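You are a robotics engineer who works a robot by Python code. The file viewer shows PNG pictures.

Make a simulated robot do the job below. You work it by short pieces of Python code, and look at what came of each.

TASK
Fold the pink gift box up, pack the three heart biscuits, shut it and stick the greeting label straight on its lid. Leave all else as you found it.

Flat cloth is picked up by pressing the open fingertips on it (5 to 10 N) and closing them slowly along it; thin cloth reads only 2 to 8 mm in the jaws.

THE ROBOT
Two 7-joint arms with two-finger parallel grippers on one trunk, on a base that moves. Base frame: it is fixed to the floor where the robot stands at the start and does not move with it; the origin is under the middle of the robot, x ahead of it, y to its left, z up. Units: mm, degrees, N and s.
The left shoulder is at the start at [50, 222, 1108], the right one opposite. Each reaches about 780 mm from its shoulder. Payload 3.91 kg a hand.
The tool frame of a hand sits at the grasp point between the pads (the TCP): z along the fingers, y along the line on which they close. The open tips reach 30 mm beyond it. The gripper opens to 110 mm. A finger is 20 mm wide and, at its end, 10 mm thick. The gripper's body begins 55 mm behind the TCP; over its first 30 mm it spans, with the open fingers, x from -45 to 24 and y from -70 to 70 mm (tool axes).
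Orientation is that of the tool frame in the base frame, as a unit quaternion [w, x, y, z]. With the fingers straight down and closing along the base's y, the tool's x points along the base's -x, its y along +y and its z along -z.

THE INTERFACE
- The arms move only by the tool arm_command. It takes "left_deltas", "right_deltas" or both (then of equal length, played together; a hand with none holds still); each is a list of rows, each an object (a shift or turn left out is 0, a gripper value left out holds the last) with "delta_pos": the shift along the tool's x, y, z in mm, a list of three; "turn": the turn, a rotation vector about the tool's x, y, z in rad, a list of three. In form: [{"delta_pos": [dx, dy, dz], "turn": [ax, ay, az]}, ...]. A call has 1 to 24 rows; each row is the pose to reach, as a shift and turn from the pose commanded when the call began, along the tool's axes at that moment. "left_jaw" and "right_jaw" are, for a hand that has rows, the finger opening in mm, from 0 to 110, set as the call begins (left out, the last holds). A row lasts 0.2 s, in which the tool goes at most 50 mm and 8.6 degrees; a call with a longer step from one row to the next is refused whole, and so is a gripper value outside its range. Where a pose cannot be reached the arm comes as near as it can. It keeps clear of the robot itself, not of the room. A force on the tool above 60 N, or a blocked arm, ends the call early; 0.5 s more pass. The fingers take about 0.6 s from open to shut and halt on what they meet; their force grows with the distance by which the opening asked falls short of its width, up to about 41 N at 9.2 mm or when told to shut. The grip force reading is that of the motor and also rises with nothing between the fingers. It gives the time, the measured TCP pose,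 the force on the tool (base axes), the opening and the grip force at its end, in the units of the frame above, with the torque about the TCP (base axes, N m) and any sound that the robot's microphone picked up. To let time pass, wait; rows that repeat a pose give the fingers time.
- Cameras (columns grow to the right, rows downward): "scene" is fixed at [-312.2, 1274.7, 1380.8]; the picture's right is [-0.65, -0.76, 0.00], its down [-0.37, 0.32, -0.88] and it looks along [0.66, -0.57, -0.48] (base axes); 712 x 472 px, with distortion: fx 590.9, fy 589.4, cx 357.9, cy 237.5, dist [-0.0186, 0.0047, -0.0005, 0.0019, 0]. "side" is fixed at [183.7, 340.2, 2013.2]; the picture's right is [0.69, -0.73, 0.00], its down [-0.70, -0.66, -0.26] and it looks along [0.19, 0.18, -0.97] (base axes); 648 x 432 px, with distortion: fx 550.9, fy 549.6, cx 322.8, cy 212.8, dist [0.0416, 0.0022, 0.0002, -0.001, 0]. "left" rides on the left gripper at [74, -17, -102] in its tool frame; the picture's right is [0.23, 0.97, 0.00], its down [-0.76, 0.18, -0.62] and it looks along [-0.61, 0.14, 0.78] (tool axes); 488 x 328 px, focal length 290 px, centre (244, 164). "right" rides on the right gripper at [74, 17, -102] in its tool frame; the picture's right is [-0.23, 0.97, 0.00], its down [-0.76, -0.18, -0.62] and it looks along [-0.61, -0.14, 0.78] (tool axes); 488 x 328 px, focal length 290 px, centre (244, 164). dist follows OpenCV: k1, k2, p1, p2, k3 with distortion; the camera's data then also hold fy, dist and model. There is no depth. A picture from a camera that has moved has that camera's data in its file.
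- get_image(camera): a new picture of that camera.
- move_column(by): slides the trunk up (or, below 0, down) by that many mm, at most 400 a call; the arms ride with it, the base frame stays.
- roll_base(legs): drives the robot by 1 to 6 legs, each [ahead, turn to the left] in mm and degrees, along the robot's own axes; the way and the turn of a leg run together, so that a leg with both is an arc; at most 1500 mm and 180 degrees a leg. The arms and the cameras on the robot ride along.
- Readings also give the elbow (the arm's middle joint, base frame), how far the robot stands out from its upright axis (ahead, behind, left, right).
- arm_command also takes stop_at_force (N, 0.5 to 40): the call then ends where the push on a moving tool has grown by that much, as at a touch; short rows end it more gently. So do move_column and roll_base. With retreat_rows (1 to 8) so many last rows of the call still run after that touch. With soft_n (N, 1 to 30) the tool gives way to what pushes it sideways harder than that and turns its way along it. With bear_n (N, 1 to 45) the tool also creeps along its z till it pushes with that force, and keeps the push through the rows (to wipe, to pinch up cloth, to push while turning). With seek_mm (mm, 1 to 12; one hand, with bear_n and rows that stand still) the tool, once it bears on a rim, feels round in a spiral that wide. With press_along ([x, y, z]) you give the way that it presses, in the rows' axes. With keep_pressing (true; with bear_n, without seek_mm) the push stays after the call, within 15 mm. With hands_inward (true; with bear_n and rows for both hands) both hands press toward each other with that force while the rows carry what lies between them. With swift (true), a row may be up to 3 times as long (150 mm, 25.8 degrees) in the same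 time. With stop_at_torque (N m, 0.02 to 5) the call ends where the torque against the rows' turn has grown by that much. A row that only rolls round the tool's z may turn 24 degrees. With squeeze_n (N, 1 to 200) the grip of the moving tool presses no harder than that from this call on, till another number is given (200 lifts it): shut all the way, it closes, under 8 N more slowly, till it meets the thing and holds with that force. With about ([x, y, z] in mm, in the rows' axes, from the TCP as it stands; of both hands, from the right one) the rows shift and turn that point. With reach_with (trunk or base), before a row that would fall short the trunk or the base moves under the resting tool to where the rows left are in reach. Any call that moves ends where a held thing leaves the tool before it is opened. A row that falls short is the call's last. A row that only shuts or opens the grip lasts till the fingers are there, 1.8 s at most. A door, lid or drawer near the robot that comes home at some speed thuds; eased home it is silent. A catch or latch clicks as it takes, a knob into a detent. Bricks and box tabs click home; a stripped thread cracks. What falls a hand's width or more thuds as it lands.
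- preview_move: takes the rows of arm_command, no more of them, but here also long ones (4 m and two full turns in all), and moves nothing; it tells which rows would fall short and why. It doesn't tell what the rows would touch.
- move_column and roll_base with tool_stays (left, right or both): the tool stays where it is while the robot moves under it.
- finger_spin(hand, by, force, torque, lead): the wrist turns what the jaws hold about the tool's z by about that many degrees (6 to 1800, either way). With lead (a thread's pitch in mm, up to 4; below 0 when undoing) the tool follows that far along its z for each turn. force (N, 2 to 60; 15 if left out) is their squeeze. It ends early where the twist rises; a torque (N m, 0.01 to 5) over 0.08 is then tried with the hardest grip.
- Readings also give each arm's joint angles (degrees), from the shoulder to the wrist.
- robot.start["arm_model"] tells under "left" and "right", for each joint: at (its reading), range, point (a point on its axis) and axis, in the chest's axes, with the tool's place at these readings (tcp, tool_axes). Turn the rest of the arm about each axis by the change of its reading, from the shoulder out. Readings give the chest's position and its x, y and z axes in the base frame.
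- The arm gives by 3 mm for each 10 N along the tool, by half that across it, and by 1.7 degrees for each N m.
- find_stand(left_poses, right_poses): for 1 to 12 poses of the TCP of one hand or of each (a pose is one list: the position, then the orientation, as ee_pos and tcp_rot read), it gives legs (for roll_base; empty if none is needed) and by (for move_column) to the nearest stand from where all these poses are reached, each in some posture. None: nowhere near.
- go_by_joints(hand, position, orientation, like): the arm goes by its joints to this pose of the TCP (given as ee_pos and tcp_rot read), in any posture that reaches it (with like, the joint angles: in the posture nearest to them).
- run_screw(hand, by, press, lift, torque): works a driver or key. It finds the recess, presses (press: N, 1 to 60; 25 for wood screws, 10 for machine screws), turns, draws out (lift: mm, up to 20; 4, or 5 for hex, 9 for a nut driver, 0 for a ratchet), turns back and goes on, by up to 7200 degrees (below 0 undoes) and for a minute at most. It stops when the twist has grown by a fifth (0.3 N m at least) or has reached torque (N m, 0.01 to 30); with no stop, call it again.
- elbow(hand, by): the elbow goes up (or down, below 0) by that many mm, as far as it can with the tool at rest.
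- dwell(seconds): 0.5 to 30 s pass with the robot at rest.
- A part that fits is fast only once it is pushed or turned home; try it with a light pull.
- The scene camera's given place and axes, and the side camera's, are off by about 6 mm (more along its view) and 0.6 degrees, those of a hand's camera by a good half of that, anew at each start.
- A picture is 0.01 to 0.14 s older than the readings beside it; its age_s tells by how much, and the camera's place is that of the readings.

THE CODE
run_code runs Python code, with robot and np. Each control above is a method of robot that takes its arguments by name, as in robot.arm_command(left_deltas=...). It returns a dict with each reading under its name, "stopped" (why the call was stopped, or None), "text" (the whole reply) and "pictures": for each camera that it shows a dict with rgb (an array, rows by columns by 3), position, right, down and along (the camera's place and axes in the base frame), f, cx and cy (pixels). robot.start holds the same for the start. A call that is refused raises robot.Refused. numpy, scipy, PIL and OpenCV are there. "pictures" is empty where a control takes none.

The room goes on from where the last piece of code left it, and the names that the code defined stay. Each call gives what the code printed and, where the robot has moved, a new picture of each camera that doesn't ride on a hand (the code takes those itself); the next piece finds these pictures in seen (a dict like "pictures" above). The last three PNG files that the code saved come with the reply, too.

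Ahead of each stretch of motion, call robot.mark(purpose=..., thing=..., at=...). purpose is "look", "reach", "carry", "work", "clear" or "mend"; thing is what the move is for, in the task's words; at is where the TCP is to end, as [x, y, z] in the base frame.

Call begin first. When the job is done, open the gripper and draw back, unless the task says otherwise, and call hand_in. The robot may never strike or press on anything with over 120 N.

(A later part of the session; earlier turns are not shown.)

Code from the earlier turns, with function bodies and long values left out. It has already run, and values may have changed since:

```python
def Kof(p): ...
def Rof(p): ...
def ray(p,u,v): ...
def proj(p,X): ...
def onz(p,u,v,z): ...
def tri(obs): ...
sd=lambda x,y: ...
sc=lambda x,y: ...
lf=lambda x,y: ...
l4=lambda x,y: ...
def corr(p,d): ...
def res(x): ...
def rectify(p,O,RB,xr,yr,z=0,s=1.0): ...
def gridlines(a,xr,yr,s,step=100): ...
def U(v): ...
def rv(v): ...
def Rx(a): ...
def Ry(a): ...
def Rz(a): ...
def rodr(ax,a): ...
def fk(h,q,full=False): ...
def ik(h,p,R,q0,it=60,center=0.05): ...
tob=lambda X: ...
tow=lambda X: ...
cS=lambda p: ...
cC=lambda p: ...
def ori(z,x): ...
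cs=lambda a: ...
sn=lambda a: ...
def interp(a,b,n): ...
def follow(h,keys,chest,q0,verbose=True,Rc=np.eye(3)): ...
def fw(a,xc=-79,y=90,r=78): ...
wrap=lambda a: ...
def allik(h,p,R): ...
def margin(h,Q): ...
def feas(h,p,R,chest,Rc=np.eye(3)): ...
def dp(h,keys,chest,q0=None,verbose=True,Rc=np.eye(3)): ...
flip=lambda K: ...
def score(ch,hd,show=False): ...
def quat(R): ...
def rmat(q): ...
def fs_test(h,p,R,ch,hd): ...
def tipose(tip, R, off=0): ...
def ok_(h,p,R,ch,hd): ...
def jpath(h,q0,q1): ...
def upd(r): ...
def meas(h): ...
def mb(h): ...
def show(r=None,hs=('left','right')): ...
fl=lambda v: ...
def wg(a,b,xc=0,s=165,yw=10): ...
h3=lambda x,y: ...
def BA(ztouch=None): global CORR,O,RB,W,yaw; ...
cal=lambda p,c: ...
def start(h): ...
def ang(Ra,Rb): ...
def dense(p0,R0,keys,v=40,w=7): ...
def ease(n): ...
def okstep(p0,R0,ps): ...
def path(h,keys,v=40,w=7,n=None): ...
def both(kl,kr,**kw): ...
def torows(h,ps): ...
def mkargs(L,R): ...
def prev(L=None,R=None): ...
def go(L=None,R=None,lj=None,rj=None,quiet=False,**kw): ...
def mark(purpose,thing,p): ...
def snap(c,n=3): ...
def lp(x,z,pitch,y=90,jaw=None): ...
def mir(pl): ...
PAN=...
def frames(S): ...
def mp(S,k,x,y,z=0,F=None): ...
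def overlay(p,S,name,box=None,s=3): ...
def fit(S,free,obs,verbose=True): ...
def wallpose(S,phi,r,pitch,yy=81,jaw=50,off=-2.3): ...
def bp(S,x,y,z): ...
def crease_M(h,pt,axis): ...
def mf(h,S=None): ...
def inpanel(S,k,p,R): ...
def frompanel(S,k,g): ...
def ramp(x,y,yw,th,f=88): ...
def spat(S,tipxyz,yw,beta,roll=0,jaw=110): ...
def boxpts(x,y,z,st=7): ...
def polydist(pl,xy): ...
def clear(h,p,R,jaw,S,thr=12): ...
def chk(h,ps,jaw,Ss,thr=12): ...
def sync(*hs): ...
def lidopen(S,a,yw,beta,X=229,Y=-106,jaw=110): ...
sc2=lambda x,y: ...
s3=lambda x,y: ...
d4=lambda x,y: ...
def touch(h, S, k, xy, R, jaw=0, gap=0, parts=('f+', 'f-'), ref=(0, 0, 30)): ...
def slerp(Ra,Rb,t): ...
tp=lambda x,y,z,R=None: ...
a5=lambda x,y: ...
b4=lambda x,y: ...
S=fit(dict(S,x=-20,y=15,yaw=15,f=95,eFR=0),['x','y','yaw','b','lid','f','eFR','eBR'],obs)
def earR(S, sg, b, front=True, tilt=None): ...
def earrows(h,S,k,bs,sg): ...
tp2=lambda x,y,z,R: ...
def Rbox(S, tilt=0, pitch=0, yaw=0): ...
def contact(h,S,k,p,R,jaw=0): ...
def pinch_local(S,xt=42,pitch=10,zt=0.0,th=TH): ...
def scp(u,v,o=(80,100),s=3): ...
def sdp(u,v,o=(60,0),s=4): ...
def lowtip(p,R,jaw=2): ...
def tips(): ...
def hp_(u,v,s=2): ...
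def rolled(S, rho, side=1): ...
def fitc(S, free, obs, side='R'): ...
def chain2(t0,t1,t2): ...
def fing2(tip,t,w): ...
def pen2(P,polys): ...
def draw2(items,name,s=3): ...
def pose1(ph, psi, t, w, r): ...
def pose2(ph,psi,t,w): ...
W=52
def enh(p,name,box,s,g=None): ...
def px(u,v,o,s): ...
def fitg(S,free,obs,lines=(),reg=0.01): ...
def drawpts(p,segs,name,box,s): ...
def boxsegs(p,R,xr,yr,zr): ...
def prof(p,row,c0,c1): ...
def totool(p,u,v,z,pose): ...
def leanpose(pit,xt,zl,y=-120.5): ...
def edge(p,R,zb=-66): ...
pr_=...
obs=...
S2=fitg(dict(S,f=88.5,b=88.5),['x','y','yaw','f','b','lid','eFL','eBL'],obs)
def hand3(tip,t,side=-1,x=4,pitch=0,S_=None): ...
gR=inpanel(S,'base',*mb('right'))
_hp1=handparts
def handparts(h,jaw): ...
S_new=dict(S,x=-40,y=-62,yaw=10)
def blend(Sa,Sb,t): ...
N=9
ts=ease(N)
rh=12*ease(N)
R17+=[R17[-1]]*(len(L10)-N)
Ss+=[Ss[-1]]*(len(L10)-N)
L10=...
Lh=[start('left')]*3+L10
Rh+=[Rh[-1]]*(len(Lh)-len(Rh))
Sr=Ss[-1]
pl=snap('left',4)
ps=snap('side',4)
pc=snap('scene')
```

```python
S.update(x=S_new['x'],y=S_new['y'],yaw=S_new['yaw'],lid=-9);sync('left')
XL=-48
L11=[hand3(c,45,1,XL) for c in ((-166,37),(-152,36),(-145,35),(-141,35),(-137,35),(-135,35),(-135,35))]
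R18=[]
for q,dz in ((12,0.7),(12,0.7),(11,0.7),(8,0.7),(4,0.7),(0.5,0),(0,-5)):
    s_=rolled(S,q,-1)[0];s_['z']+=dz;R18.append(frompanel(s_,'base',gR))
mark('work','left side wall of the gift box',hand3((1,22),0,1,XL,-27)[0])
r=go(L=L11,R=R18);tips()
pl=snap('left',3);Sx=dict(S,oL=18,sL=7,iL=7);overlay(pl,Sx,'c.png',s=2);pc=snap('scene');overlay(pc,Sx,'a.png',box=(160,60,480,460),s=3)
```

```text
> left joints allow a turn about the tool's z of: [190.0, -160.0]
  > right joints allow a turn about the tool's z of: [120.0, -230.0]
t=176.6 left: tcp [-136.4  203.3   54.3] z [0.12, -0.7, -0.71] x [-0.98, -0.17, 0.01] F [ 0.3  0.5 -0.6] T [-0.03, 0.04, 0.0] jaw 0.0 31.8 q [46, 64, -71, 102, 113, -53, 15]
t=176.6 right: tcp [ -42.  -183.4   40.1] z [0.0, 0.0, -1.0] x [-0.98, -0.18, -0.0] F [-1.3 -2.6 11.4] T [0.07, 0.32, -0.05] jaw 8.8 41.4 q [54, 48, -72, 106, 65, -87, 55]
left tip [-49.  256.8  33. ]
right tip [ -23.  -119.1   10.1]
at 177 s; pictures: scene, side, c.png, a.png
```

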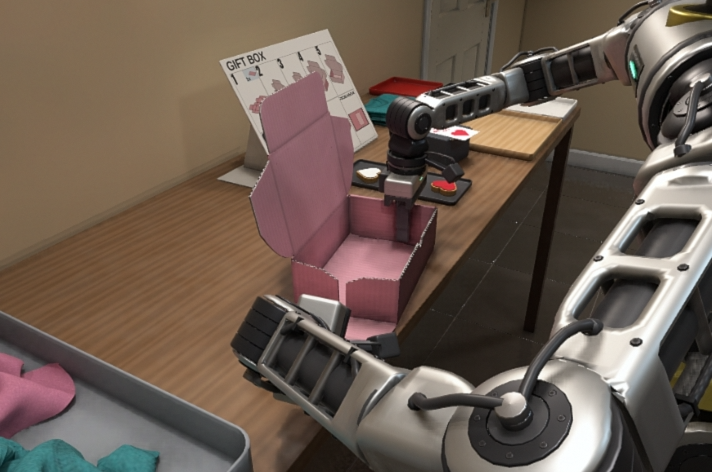

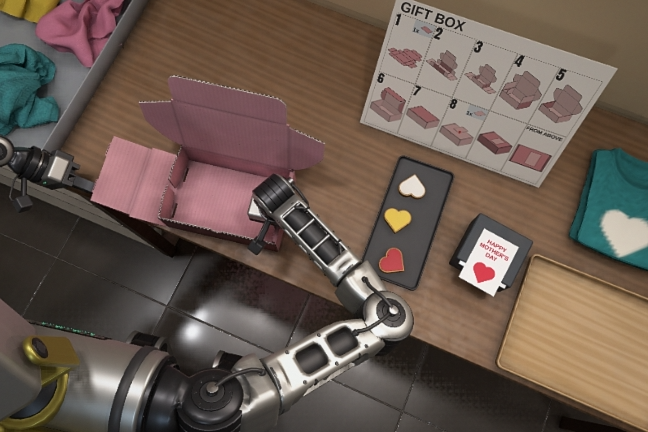

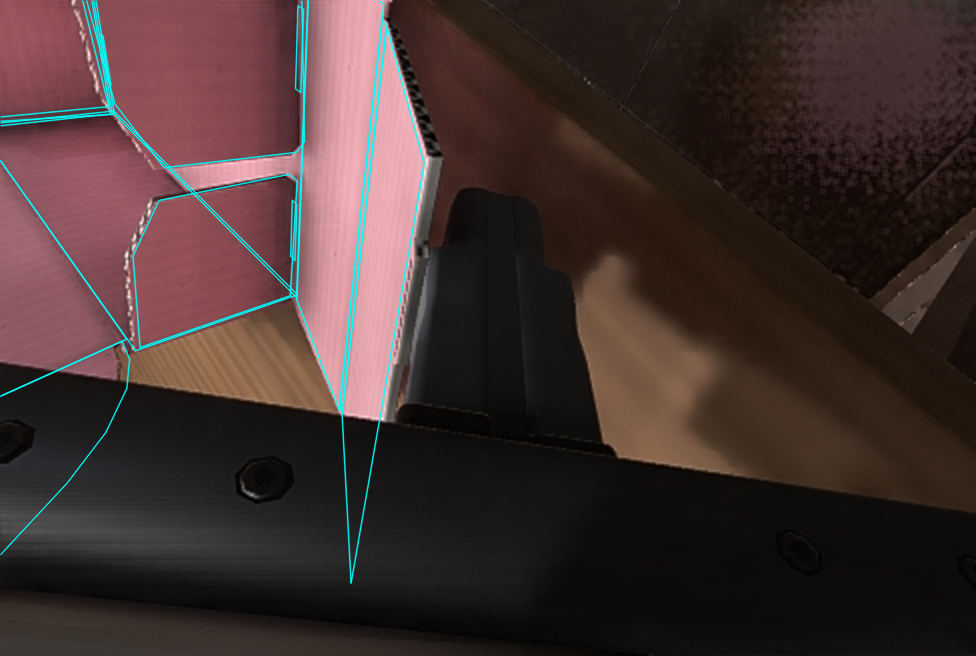

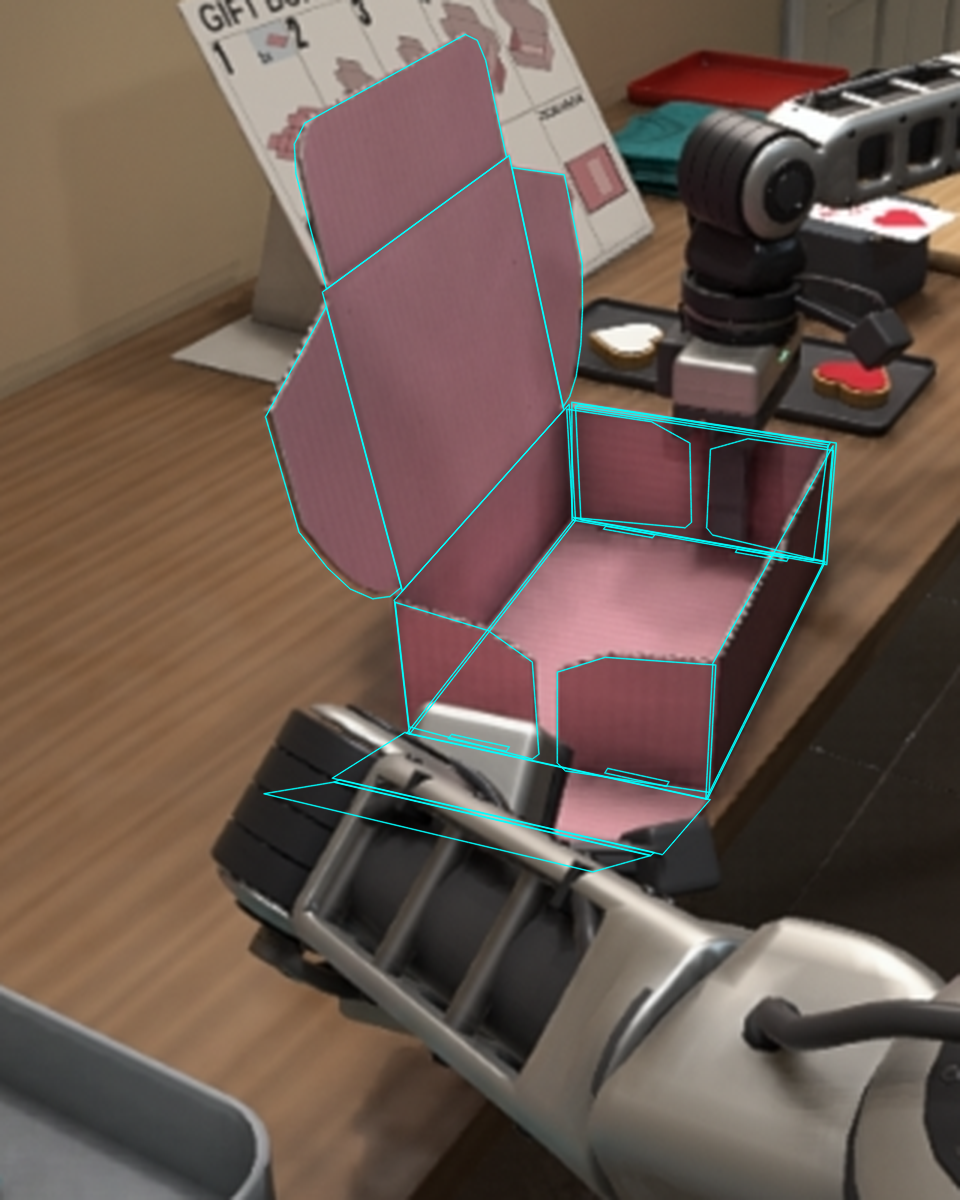

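```python
sync('left');C1=[];Ss=[]
for ph,psi,t,r_ in [(28,16,45,47),(35,16,46,47),(44,17,48,47),(53,18,49,47)]:
    P,tip=pose1(ph,psi,t,W,r_);C1.append((tip,t));print(ph,psi,tip);Ss.append(dict(S,oL=ph,sL=psi/2,iL=psi/2))
L12=[hand3(tip,t,1,XL) for tip,t in C1]
print(okstep(*start('left'),L12));chk('left',L12,W,Ss,thr=12);t=prev(L=L12)
if 'every row' in t:
    r=go(L=L12,lj=W);tips()
    pl=snap('left',3);overlay(pl,Ss[-1],'c.png',s=2);ps=snap('side');overlay(ps,Ss[-1],'a.png',box=(80,100,300,260),s=5)
```

```text
28 16 [-140.    41.9]
35 16 [-127.5   57.1]
44 17 [-108.9   73.2]
53 18 [-90.8  85.1]
True
left 0 [('f-', 'iL', 0)]
left 1 [('f-', 'iL', 0)]
left 2 [('f-', 'iL', 0)]
left 3 [('f-', 'iL', 0)]
PREVIEW 4 0 every row is in reach
  > left joints allow a turn about the tool's z of: [200.0, -150.0]
t=177.9 left: tcp [-126.3  161.5  105.1] z [0.13, -0.74, -0.66] x [-0.98, -0.17, -0.0] F [ 0.1  1.  -1.3] T [-0.0, -0.01, -0.02] jaw 51.4 0.0 q [49, 63, -68, 109, 112, -52, 25]
t=177.9 right: tcp [ -41.8 -183.1   40.1] z [0.0, 0.0, -1.0] x [-0.98, -0.18, 0.0] F [-0.9 -2.3 10.1] T [-0.1, 0.29, 0.0] jaw 8.8 41.3 q [54, 48, -72, 106, 64, -87, 56]
left tip [-46.1 212.4  85.4]
right tip [ -22.8 -118.9   10.1]
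at 178 s; pictures: scene, side, c.png, a.png
```

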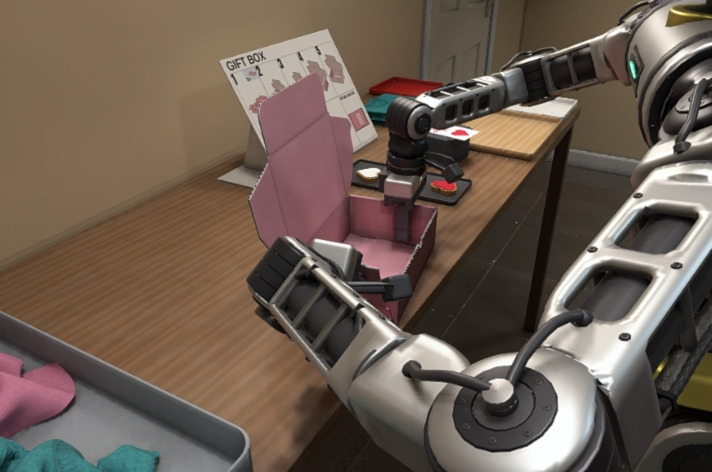

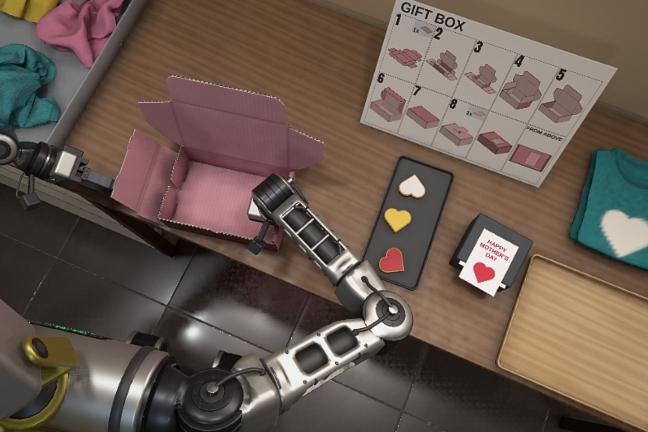

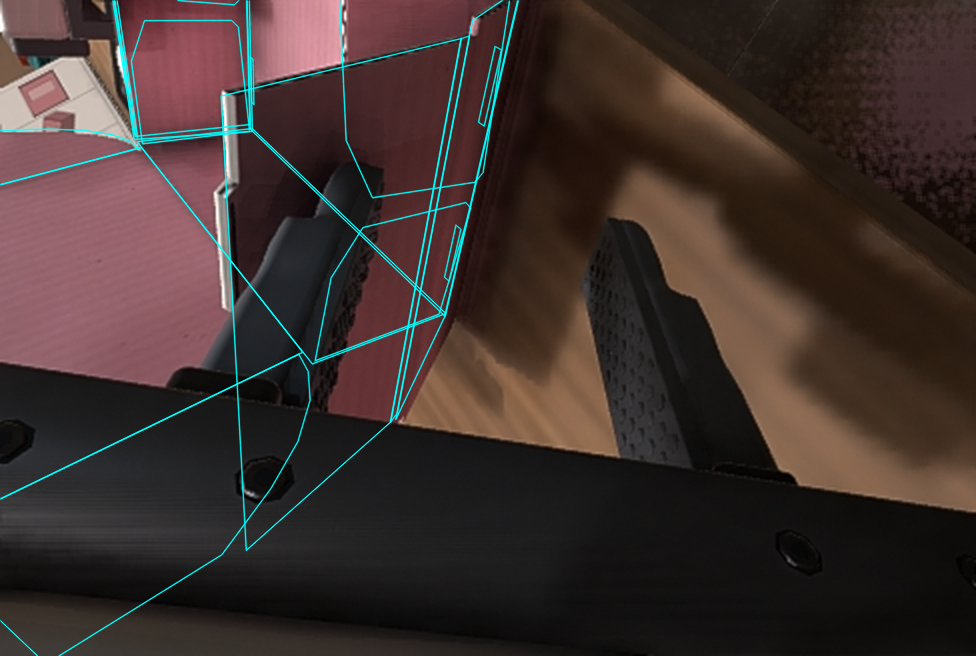

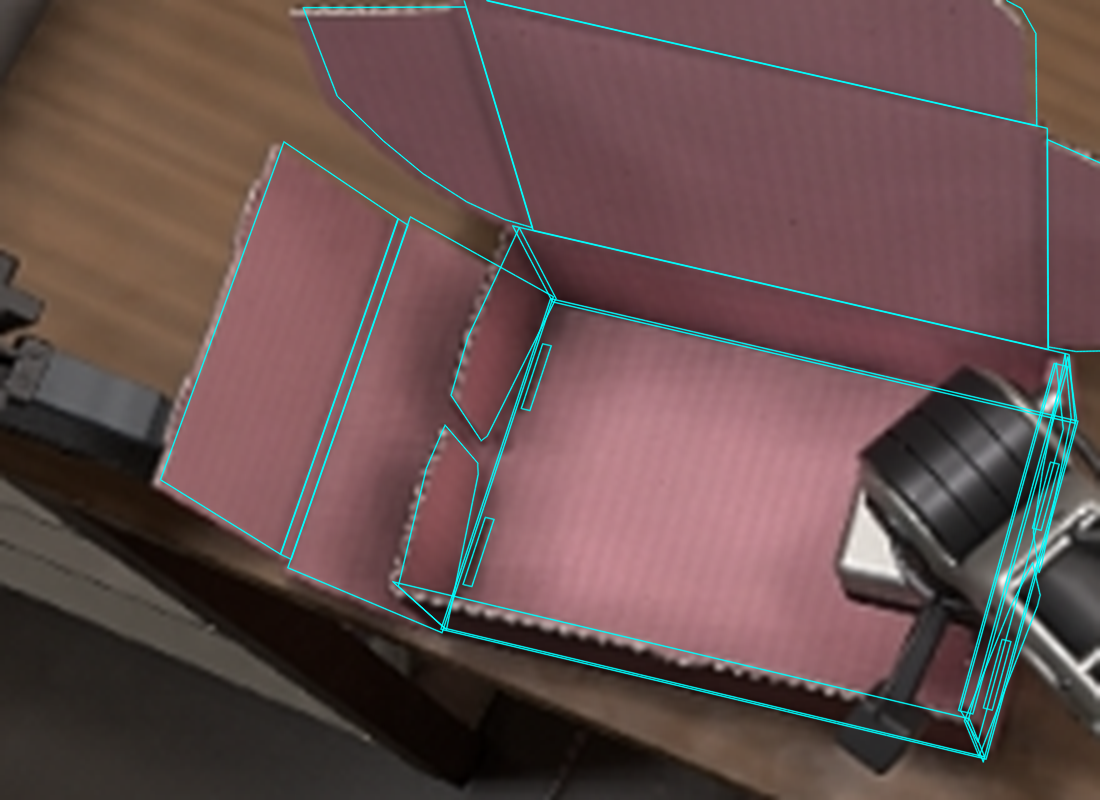

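```python
d=Rz(S['yaw'])@[0,1.6,0];S['x']+=d[0];S['y']+=d[1];S['f']=88
C2=[];Ss=[]
for ph,psi,t,r_ in [(62,19,50,47),(71,21,50,47),(80,23,50,47),(86,27,50,47),(88.5,35,50,47),(88.5,45,50,44)]:
    P,tip=pose1(ph,psi,t,W,r_);C2.append((tip-[1,0],t,0));Ss.append(dict(S,oL=ph,sL=psi/2,iL=psi/2))
for ph,psi,t in [(88,56,49),(88,68,46),(88,80,41),(88,92,35),(88,104,28)]:
    P,tip,r_,h=pose2(ph,psi,t,W);C2.append((tip-[2,1.5],t,0));Ss.append(dict(S,oL=ph,sL=psi/2,iL=psi/2))
L13=[hand3(tip,t,1,XL,pit) for tip,t,pit in C2];print([np.round(c[0]).tolist() for c in C2],okstep(*start('left'),L13));t=prev(L=L13)
if 'every row' in t:
    r=go(L=L13);tips()
    pl=snap('left',3);overlay(pl,Ss[-1],'c.png',s=2);ps=snap('side');overlay(ps,Ss[-1],'a.png',box=(80,100,300,260),s=5)
```

```text
[[-72.0, 94.0], [-50.0, 100.0], [-28.0, 102.0], [-11.0, 101.0], [1.0, 97.0], [12.0, 97.0], [12.0, 87.0], [13.0, 79.0], [15.0, 74.0], [16.0, 68.0], [18.0, 61.0]] True
PREVIEW 11 0 every row is in reach
  > left joints allow a turn about the tool's z of: [240.0, -110.0]
t=180.5 left: tcp [-108.9   48.2   90.2] z [0.08, -0.46, -0.88] x [-0.98, -0.18, -0.0] F [0.6 1.4 2.9] T [-0.06, 0.03, 0.01] jaw 51.6 0.1 q [66, 39, -85, 111, 79, -61, 68]
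t=180.5 right: tcp [ -41.5 -181.3   38.1] z [-0.0, -0.0, -1.0] x [-0.98, -0.19, 0.0] F [-1.1 -2.2 10.3] T [-0.07, 0.28, 0.14] jaw 8.8 41.0 q [55, 48, -74, 106, 65, -86, 56]
left tip [-48.6 104.9  63.7]
right tip [ -22.2 -118.9    8.1]
at 180 s; pictures: scene, side, c.png, a.png
```

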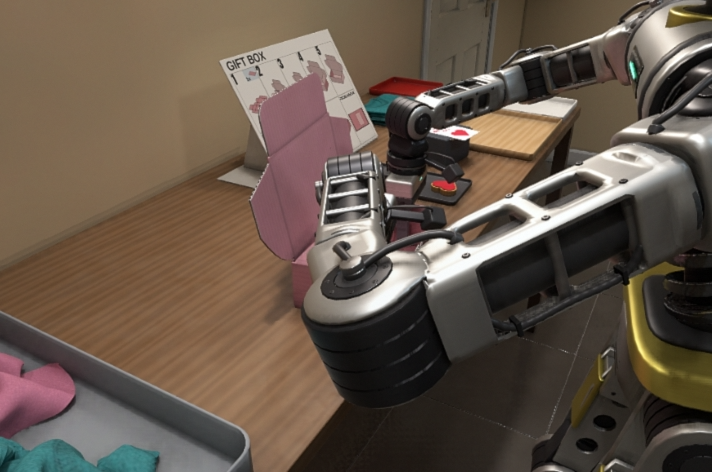

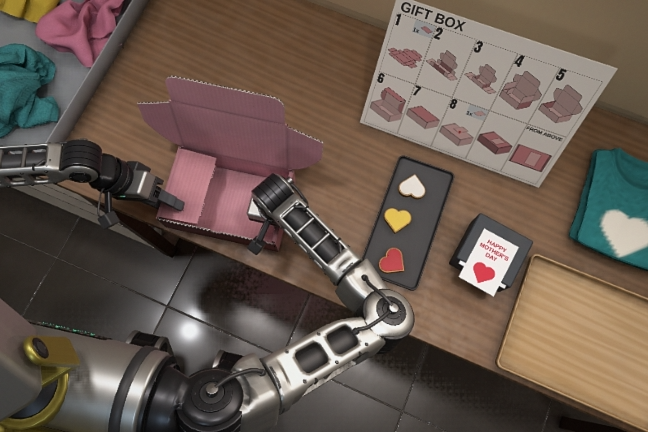

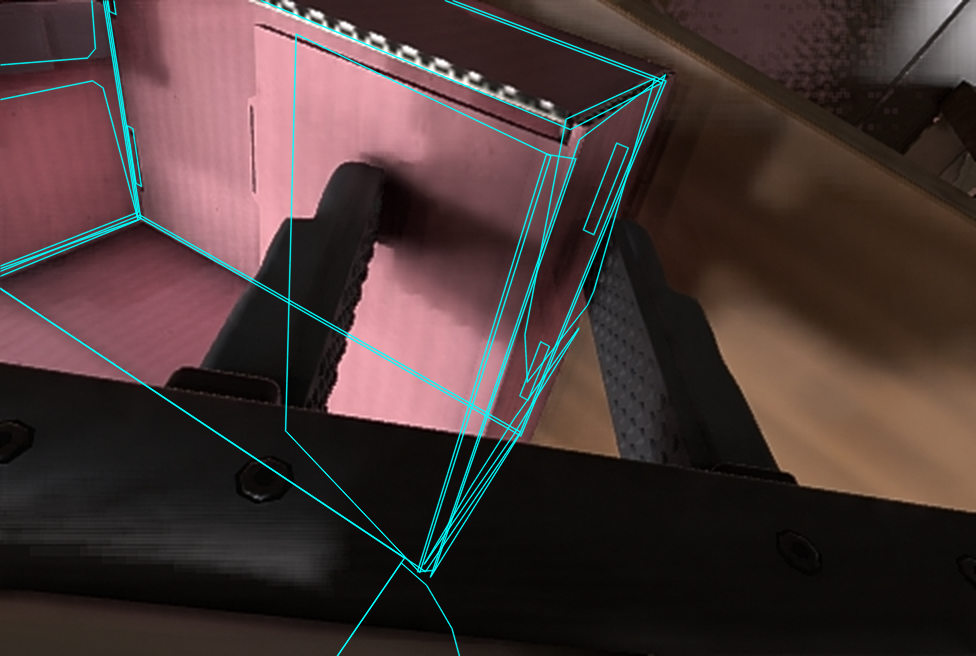

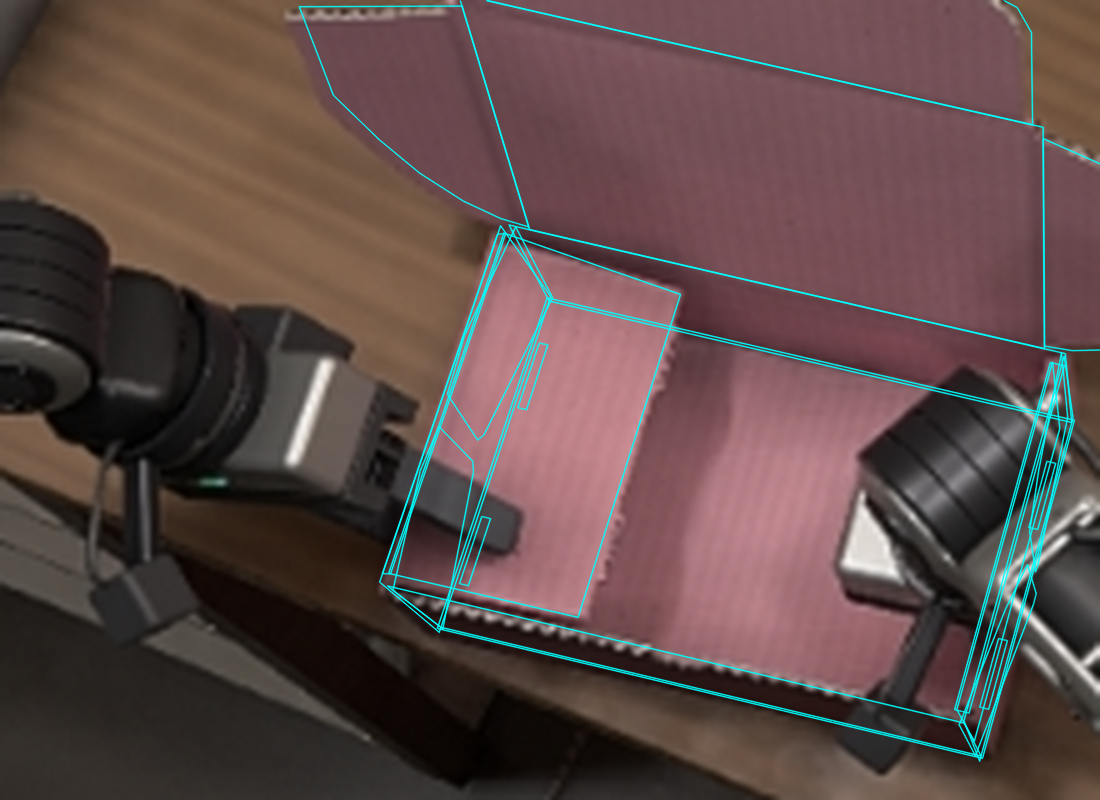

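```python
obs=[(pl,'f',(-157,121,-1),hp_(570,121)),(pl,'oL',(-80.3,202,-1),hp_(586,124)),(pl,'iL',(-73,284.5,-2),hp_(256,25)),(pl,'base',(79,-117,0),hp_(141,215)),
     (ps,'wL',(280.5,181.5,-1),sdp(286,15,(80,100),5)),(ps,'iL',(73,284.5,-2),sdp(684,291,(80,100),5)),(ps,'iL',(-73,284.5,-2),sdp(586,620,(80,100),5))]
S2=fitg(dict(S,oL=88,sL=47,iL=47),['x','y','yaw','f','oL','iL','lid'],obs)
S.update(x=S2['x'],y=S2['y'],yaw=S2['yaw'],f=S2['f'],lid=S2['lid']);tips()
C3=[]
for ph,psi,t,pit in [(88,114,22,-3),(88,124,15,-7),(88,132,9,-11),(88,138,4,-15)]:
    P,tip,r_,h=pose2(ph,psi,t,W);C3.append((tip-[2.5,1-10*sn(-pit)],t,pit))
C3+=[(np.array((u,zl+10*sn(-pit))),0,pit) for u,zl,pit in ((16,25,-19),(10,22,-23),(4,20,-26),(0.3,19,-26),(0.3,19,-26))]
L14=[hand3(tip,t,1,-49,pit) for tip,t,pit in C3];print([np.round(c[0]).tolist() for c in C3],okstep(*start('left'),L14));t=prev(L=L14)
print([x for q in L14[-3:] for x in clear('left',*q,W,dict(S,oL=88,sL=62,iL=95),12) if x[0] not in('f+','f-')],edge(*L14[-1]))
```

```text
{'x': -42.6, 'y': -61.0, 'yaw': 10.1, 'f': 89.8, 'oL': 88.2, 'iL': 50.7, 'lid': -7.5} res [0.  0.6 1.3 0.9 1.6 1.4 2.4] []
left tip [-46.  105.1  63.7]
right tip [ -20.1 -118.7    8.1]
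[[19.0, 56.0], [20.0, 48.0], [21.0, 41.0], [21.0, 34.0], [16.0, 28.0], [10.0, 26.0], [4.0, 24.0], [0.0, 23.0], [0.0, 23.0]] True
PREVIEW 9 0 every row is in reach
[('body', 'oL', 11), ('body', 'sL', 8), ('body', 'iL', 8), ('body', 'oL', 10), ('body', 'sL', 7), ('body', 'iL', 7), ('body', 'oL', 10), ('body', 'sL', 7), ('body', 'iL', 7)] [ 33.5 121.7  89.9]
at 180 s; pictures: scene, side
```

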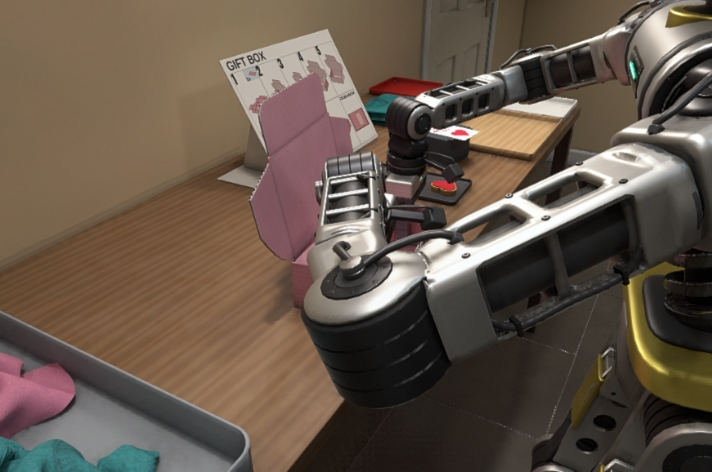

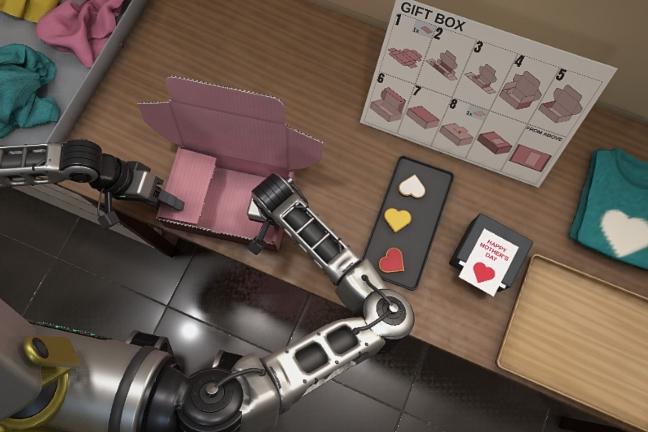

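```python
r=go(L=L14);tips();print(edge(*mb('left')))
Sx=dict(S,oL=88,sL=70,iL=90)
pl=snap('left',3);overlay(pl,Sx,'c.png',s=2);ps=snap('side');overlay(ps,Sx,'a.png',box=(80,60,300,260),s=5)
```

```text
> left joints allow a turn about the tool's z of: [230.0, -110.0]
t=182.3 left: tcp [-98.6  53.3  51.8] z [-0.43, -0.08, -0.9] x [-0.89, -0.16, 0.44] F [ 0.3 -2.4 -1.4] T [-0.1, -0.03, 0.01] jaw 52.4 2.0 q [71, 15, -90, 76, 96, -93, 60]
t=182.3 right: tcp [ -41.5 -181.2   38.1] z [-0.0, -0.0, -1.0] x [-0.98, -0.19, 0.0] F [-1.6 -0.1 10.4] T [-0.04, 0.29, 0.03] jaw 8.8 40.4 q [55, 48, -74, 106, 65, -86, 56]
left tip [-48.  122.3  24.8]
right tip [ -20.  -118.6    8.1]
[ 34.3 122.8  91.5]
at 182 s; pictures: scene, side, c.png, a.png
```

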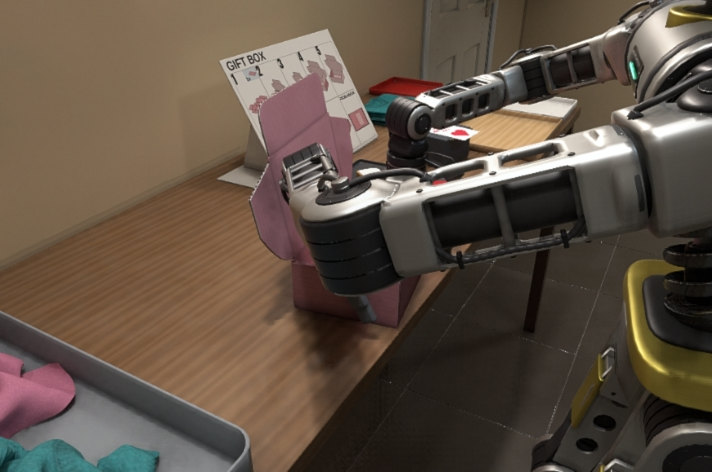

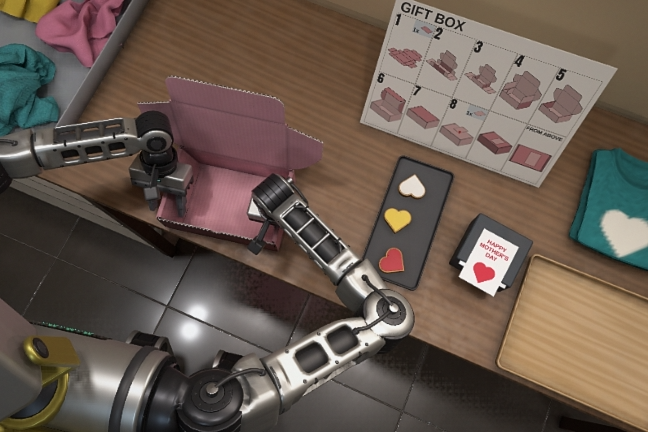

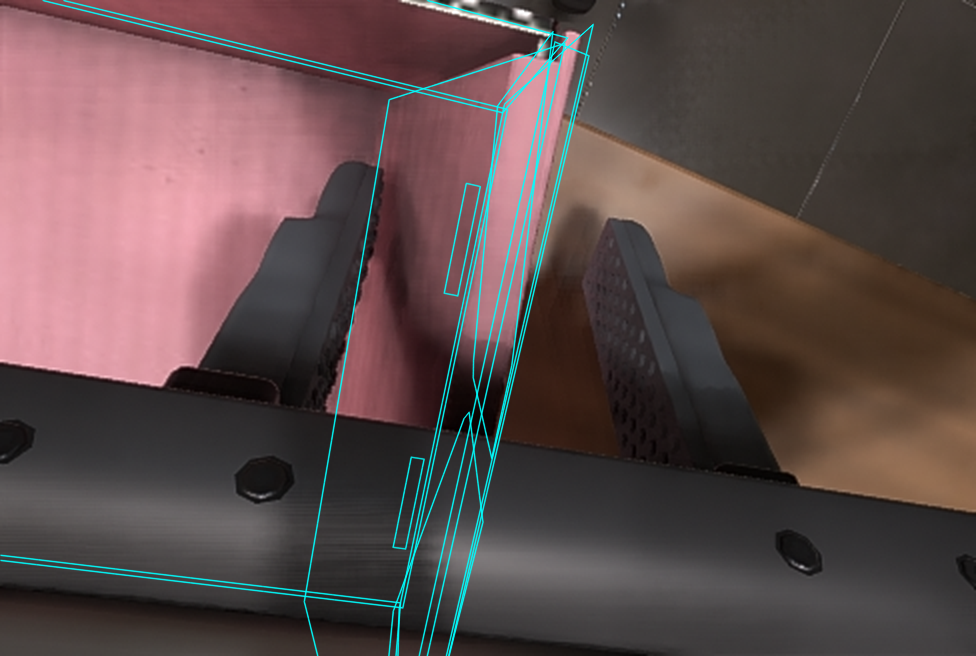

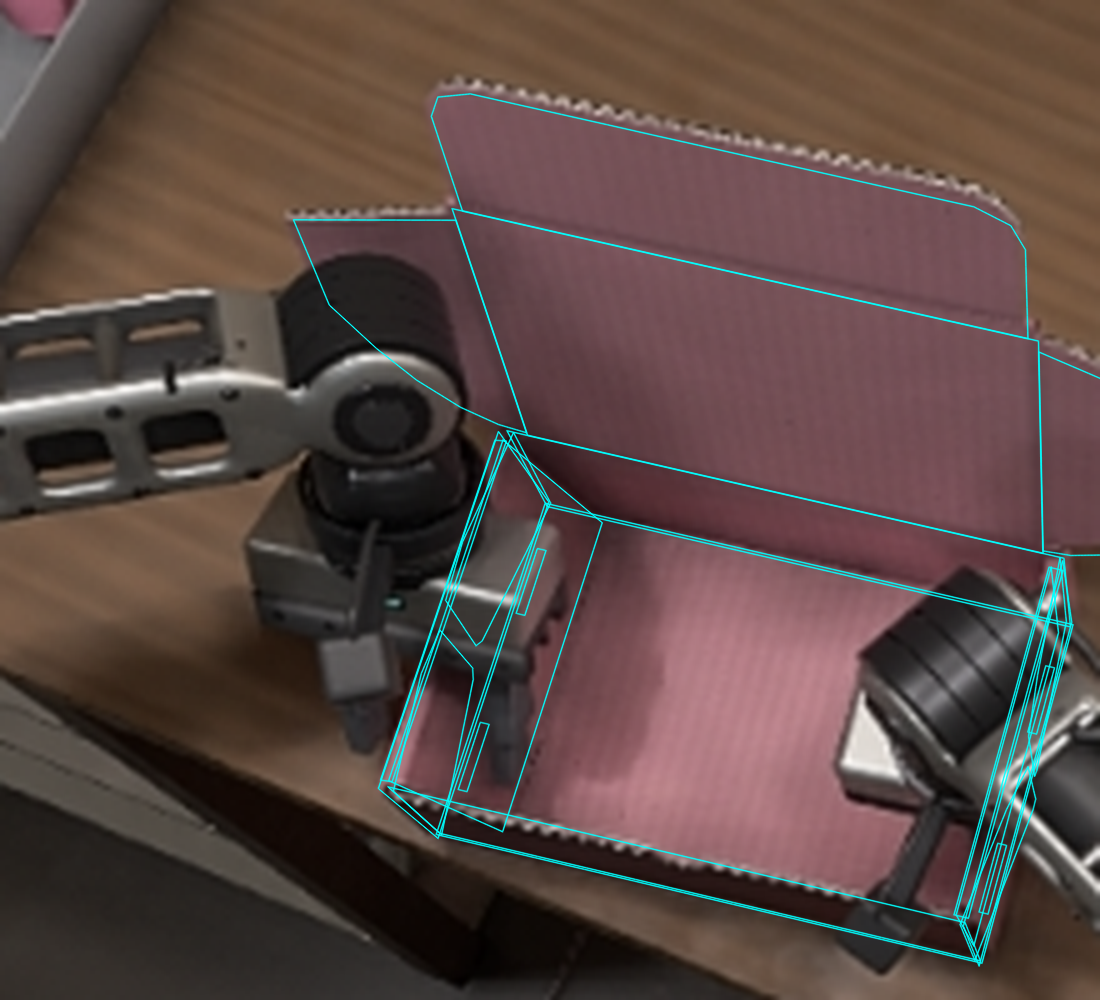

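```python
pose=mb('left')
for uv,z in [((513,55),80),((560,62),79),((580,35),78),((567,33),78)]: print(uv,totool(pl,*hp_(*uv),z,pose))
yo=totool(pl,*hp_(580,35),78,pose)[1][1];yc=yo-4.3;print('centre',yc)
off=start('left')[0]-mb('left')[0];print('cmd-meas',Rz(-S['yaw'])@off)
```

```text
(513, 55) (array([47. , -8.5, -8.6]), array([-73.5, 113.7,  80. ]))
(560, 62) (array([47.4, -1.7, -7.3]), array([-74.4, 120.5,  79. ]))
(580, 35) (array([50.9,  0.4, -4.5]), array([-78.8, 122.7,  78. ]))
(567, 33) (array([50.7, -1.5, -4.6]), array([-78.6, 120.8,  78. ]))
centre 118.35657030472576
cmd-meas [-0.9 -0.7 -1.4]
at 182 s; pictures: none, as the robot has not moved
```

```python
import inspect
pl=snap('left');ps=snap('scene');pd=snap('side')
enh(pl,'a.png',(0,0,488,328),2)
enh(ps,'b.png',(250,120,600,360),3)
enh(pd,'c.png',(250,100,648,400),3)
tips();print(mb('left'),start('left'))
print(PAN)
```

```text
left tip [-48.  122.3  24.8]
right tip [ -20.  -118.6    8.1]
(array([-98.6,  53.3,  51.8]), array([[-0.9, -0.2, -0.4],
       [-0.2,  1. , -0.1],
       [ 0.4, -0. , -0.9]])) (array([-99.3,  52.5,  50.3]), array([[-0.9, -0.2, -0.4],
       [-0.2,  1. , -0.1],
       [ 0.4,  0. , -0.9]]))
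{'base': (None, None, None, [(-79, 122), (79, 122), (79, -122), (-79, -122)]), 'f': ('base', (-79, 0), (0, 1), [(-79, 121), (-157, 121), (-157, -121), (-79, -121)]), 'b': ('base', (79, 0), (0, -1), [(79, 121), (157.5, 121), (157.5, -121), (79, -121)]), 'lid': ('b', (157.5, 0), (0, -1), [(157.5, 112), (312, 112), (312, -112), (157.5, -112)]), 'flap': ('lid', (312, 0), (0, -1), [(312, 108), (366, 108), (378, 103), (384, 90), (384, -90), (378, -103), (366, -108), (312, -108)]), 'eFL': ('f', (0, 120), (1, 0), [(-82, 120), (-82, 191), (-86, 195), (-139, 195), (-151, 172), (-155, 120)]), 'eFR': ('f', (0, -120), (-1, 0), [(-82, -120), (-82, -191), (-86, -195), (-139, -195), (-151, -172), (-155, -120)]), 'eBL': ('b', (0, 120), (1, 0), [(82, 120), (82, 191), (86, 195), (139, 195), (151, 172), (155, 120)]), 'eBR': ('b', (0, -120), (-1, 0), [(82, -120), (82, -191), (86, -195), (139, -195), (151, -172), (155, -120)]), 'wL': ('lid', (0, 112), (1, 0), [(159.5, 112), (161, 124), (168, 139), (182, 155), (200, 168), (225, 181.5), (280.5, 181.5), (305, 112)]), 'wR': ('lid', (0, -112), (-1, 0), [(159.5, -112), (161, -124), (168, -139), (182, -155), (200, -168), (225, -181.5), (280.5, -181.5), (305, -112)]), 'oL': ('base', (0, 122), (1, 0), [(-80.3, 122), (80.3, 122), (80.3, 202), (-80.3, 202)]), 'sL': ('oL', (0, 202), (1, 0), [(-76.5, 202), (76.5, 202), (76.5, 208), (-76.5, 208)]), 'iL': ('sL', (0, 208), (1, 0), [(-76.5, 208), (76.5, 208), (73, 284.5), (-73, 284.5)]), 'oR': ('base', (0, -122), (-1, 0), [(-80.3, -122), (80.3, -122), (80.3, -202), (-80.3, -202)]), 'sR': ('oR', (0, -202), (-1, 0), [(-76.5, -202), (76.5, -202), (76.5, -208), (-76.5, -208)]), 'iR': ('sR', (0, -208), (-1, 0), [(-76.5, -208), (76.5, -208), (73, -284.5), (-73, -284.5)])}
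at 182 s; pictures: a.png, b.png, c.png
```

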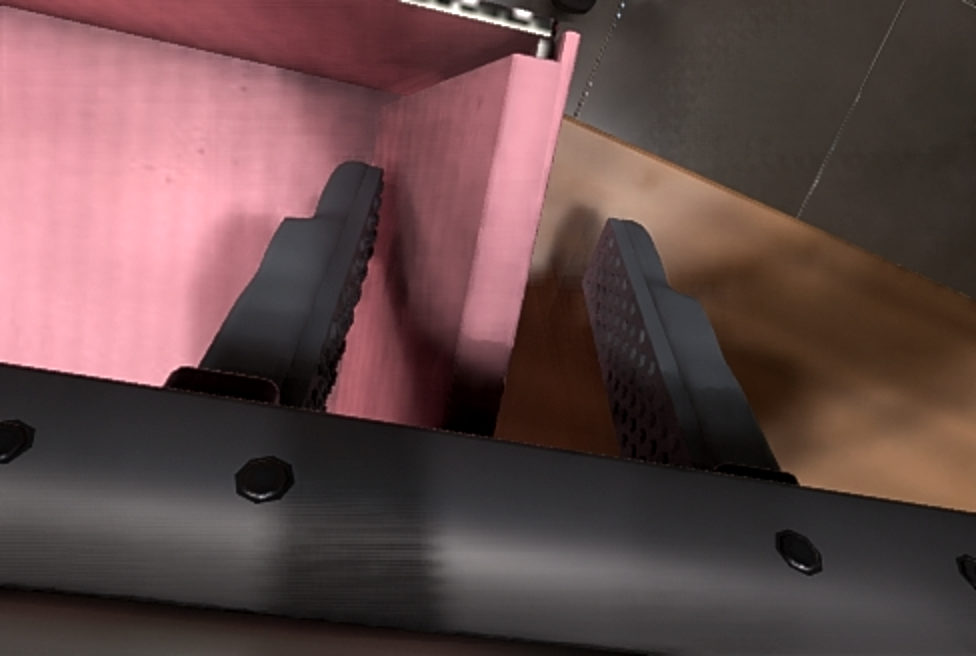

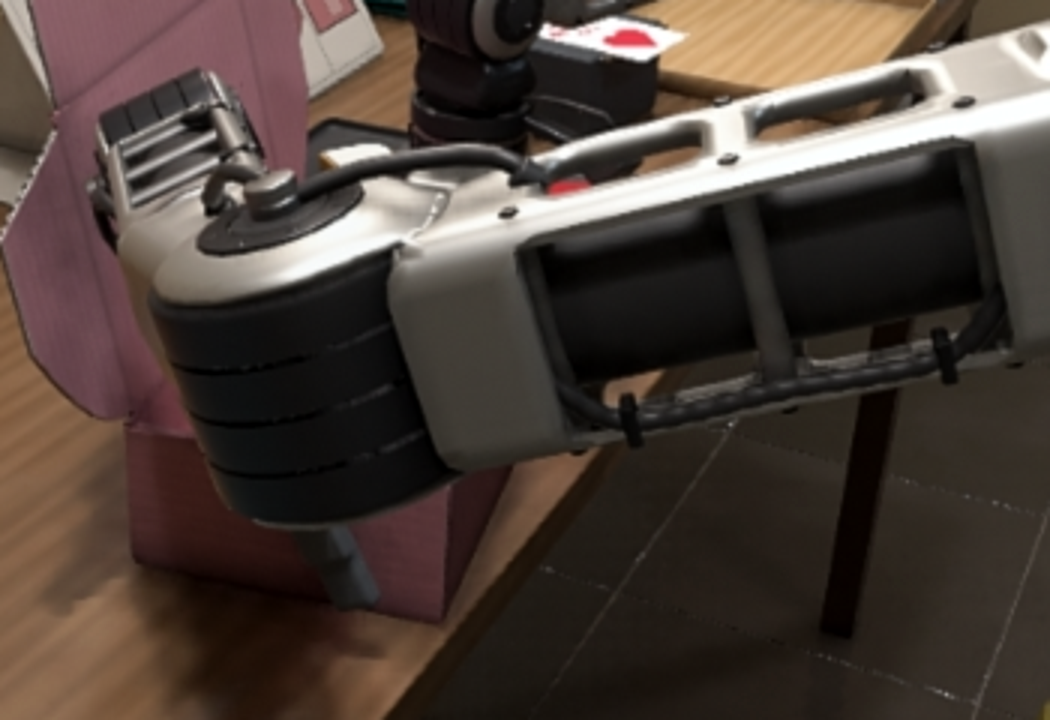

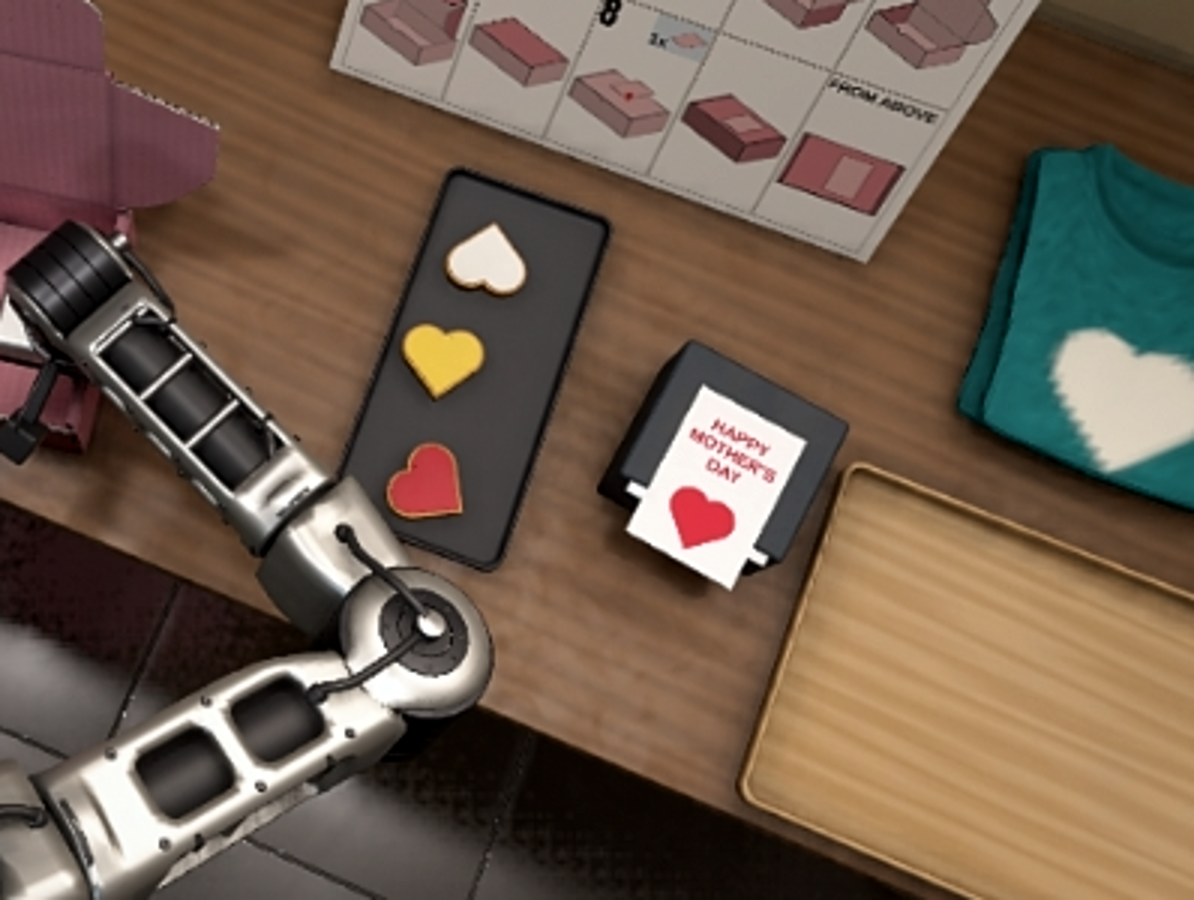

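```python
L=[leanpose(27,-51,zl,119.8) for zl in (19,18,15,11,6,1,-4,-8,-8)]
print([edge(*q) for q in L][::2], okstep(*start('left'),L))
mark('work','left inner wall of the gift box',L[-1][0])
r=go(L=L,lj=8);tips()
pl=snap('left');enh(pl,'a.png',(0,0,488,328),2)
```

```text
[array([ 32.7, 119.8,  88.6]), array([ 32.7, 119.8,  84.6]), array([ 32.7, 119.8,  75.6]), array([ 32.7, 119.8,  65.6]), array([ 32.7, 119.8,  61.6])] True
  > left joints allow a turn about the tool's z of: [230.0, -110.0]
t=184.3 left: tcp [-97.7  54.   41.8] z [-0.4, -0.08, -0.91] x [-0.9, -0.16, 0.41] F [-6.1  6.  39.6] T [0.31, -1.43, 0.03] jaw 10.3 13.1 q [71, 15, -92, 75, 95, -90, 60]
t=184.3 right: tcp [ -42.6 -180.6   38.7] z [0.0, 0.0, -1.0] x [-0.98, -0.19, 0.0] F [2.4 4.8 7.3] T [-0.12, 0.44, 0.02] jaw 8.8 40.4 q [55, 48, -74, 106, 65, -86, 56]
left tip [-46.3 122.6  14.4]
right tip [ -21.  -117.8    8.7]
at 184 s; pictures: scene, side, a.png
```

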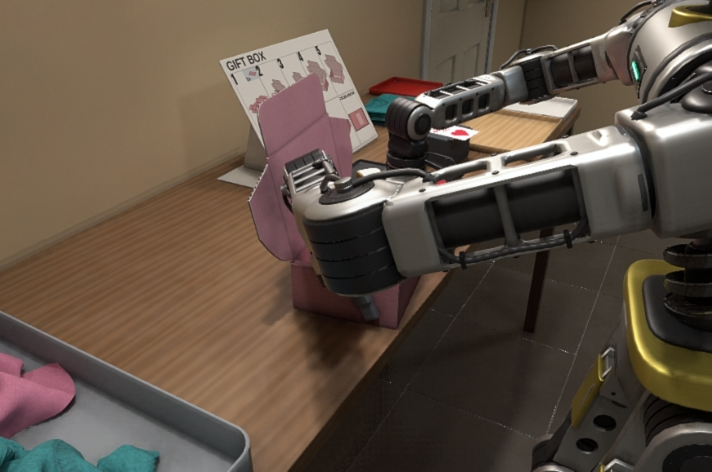

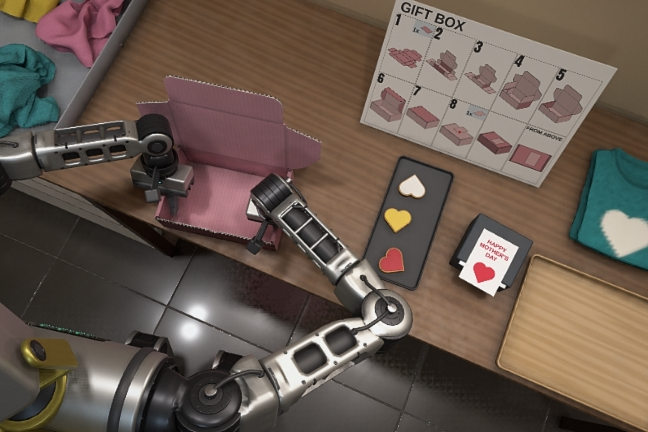

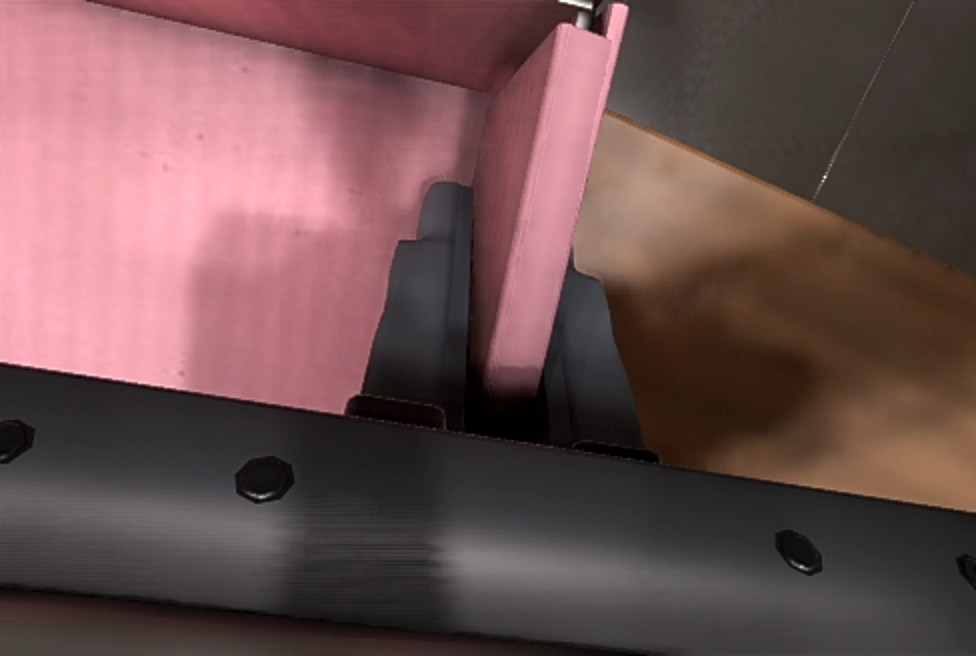

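```python
print(r['text'][-600:])
q=start('left')
r=go(L=[q,q,q],lj=0);tips()
pl=snap('left');enh(pl,'a.png',(0,0,488,328),2)
```

```text
0.1, 605.4, 891.8]
right_tcp_rot: [0.0, -0.264, 0.965, 0.0]
right_ft_force: [0.6, 5.3, 7.3]
right_torque: [-0.26, 0.37, 0.02]
right_grip_width: 8.8
right_gripper_force: 40.4
right_joint angles: [55.3, 47.5, -74.2, 105.7, 65.4, -85.9, 55.7]
right_elbow: [307.1, 321.2, 1111.0]
left joints allow a turn about the tool's z of: [230.0, -110.0]
trunk travel left (down, up): [-468.0, 14.0]
robot x, y, heading: [-109.9, 572.6, 30.3]
stands out: [529.0, 293.0, 341.0, 495.0]
chest position: [-112.7, 574.5, 1227.1]
chest axes: [[0.8619, 0.5071, 0.0033], [-0.5071, 0.8619, -0.0011], [-0.0034, -0.0007, 1.0]]
  > left joints allow a turn about the tool's z of: [230.0, -110.0]
t=185.3 left: tcp [-97.6  53.6  41.6] z [-0.4, -0.07, -0.91] x [-0.9, -0.16, 0.4] F [-5.7  5.3 36.7] T [0.5, -1.33, -0.03] jaw 8.7 37.6 q [71, 15, -92, 75, 95, -90, 60]
t=185.3 right: tcp [ -42.6 -180.6   38.7] z [0.0, 0.0, -1.0] x [-0.98, -0.19, 0.0] F [1.5 5.6 6.4] T [-0.17, 0.41, -0.01] jaw 8.8 41.3 q [55, 48, -74, 106, 65, -86, 56]
left tip [-46.1 122.6  14.1]
right tip [ -21.  -117.8    8.7]
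at 185 s; pictures: scene, side, a.png
```

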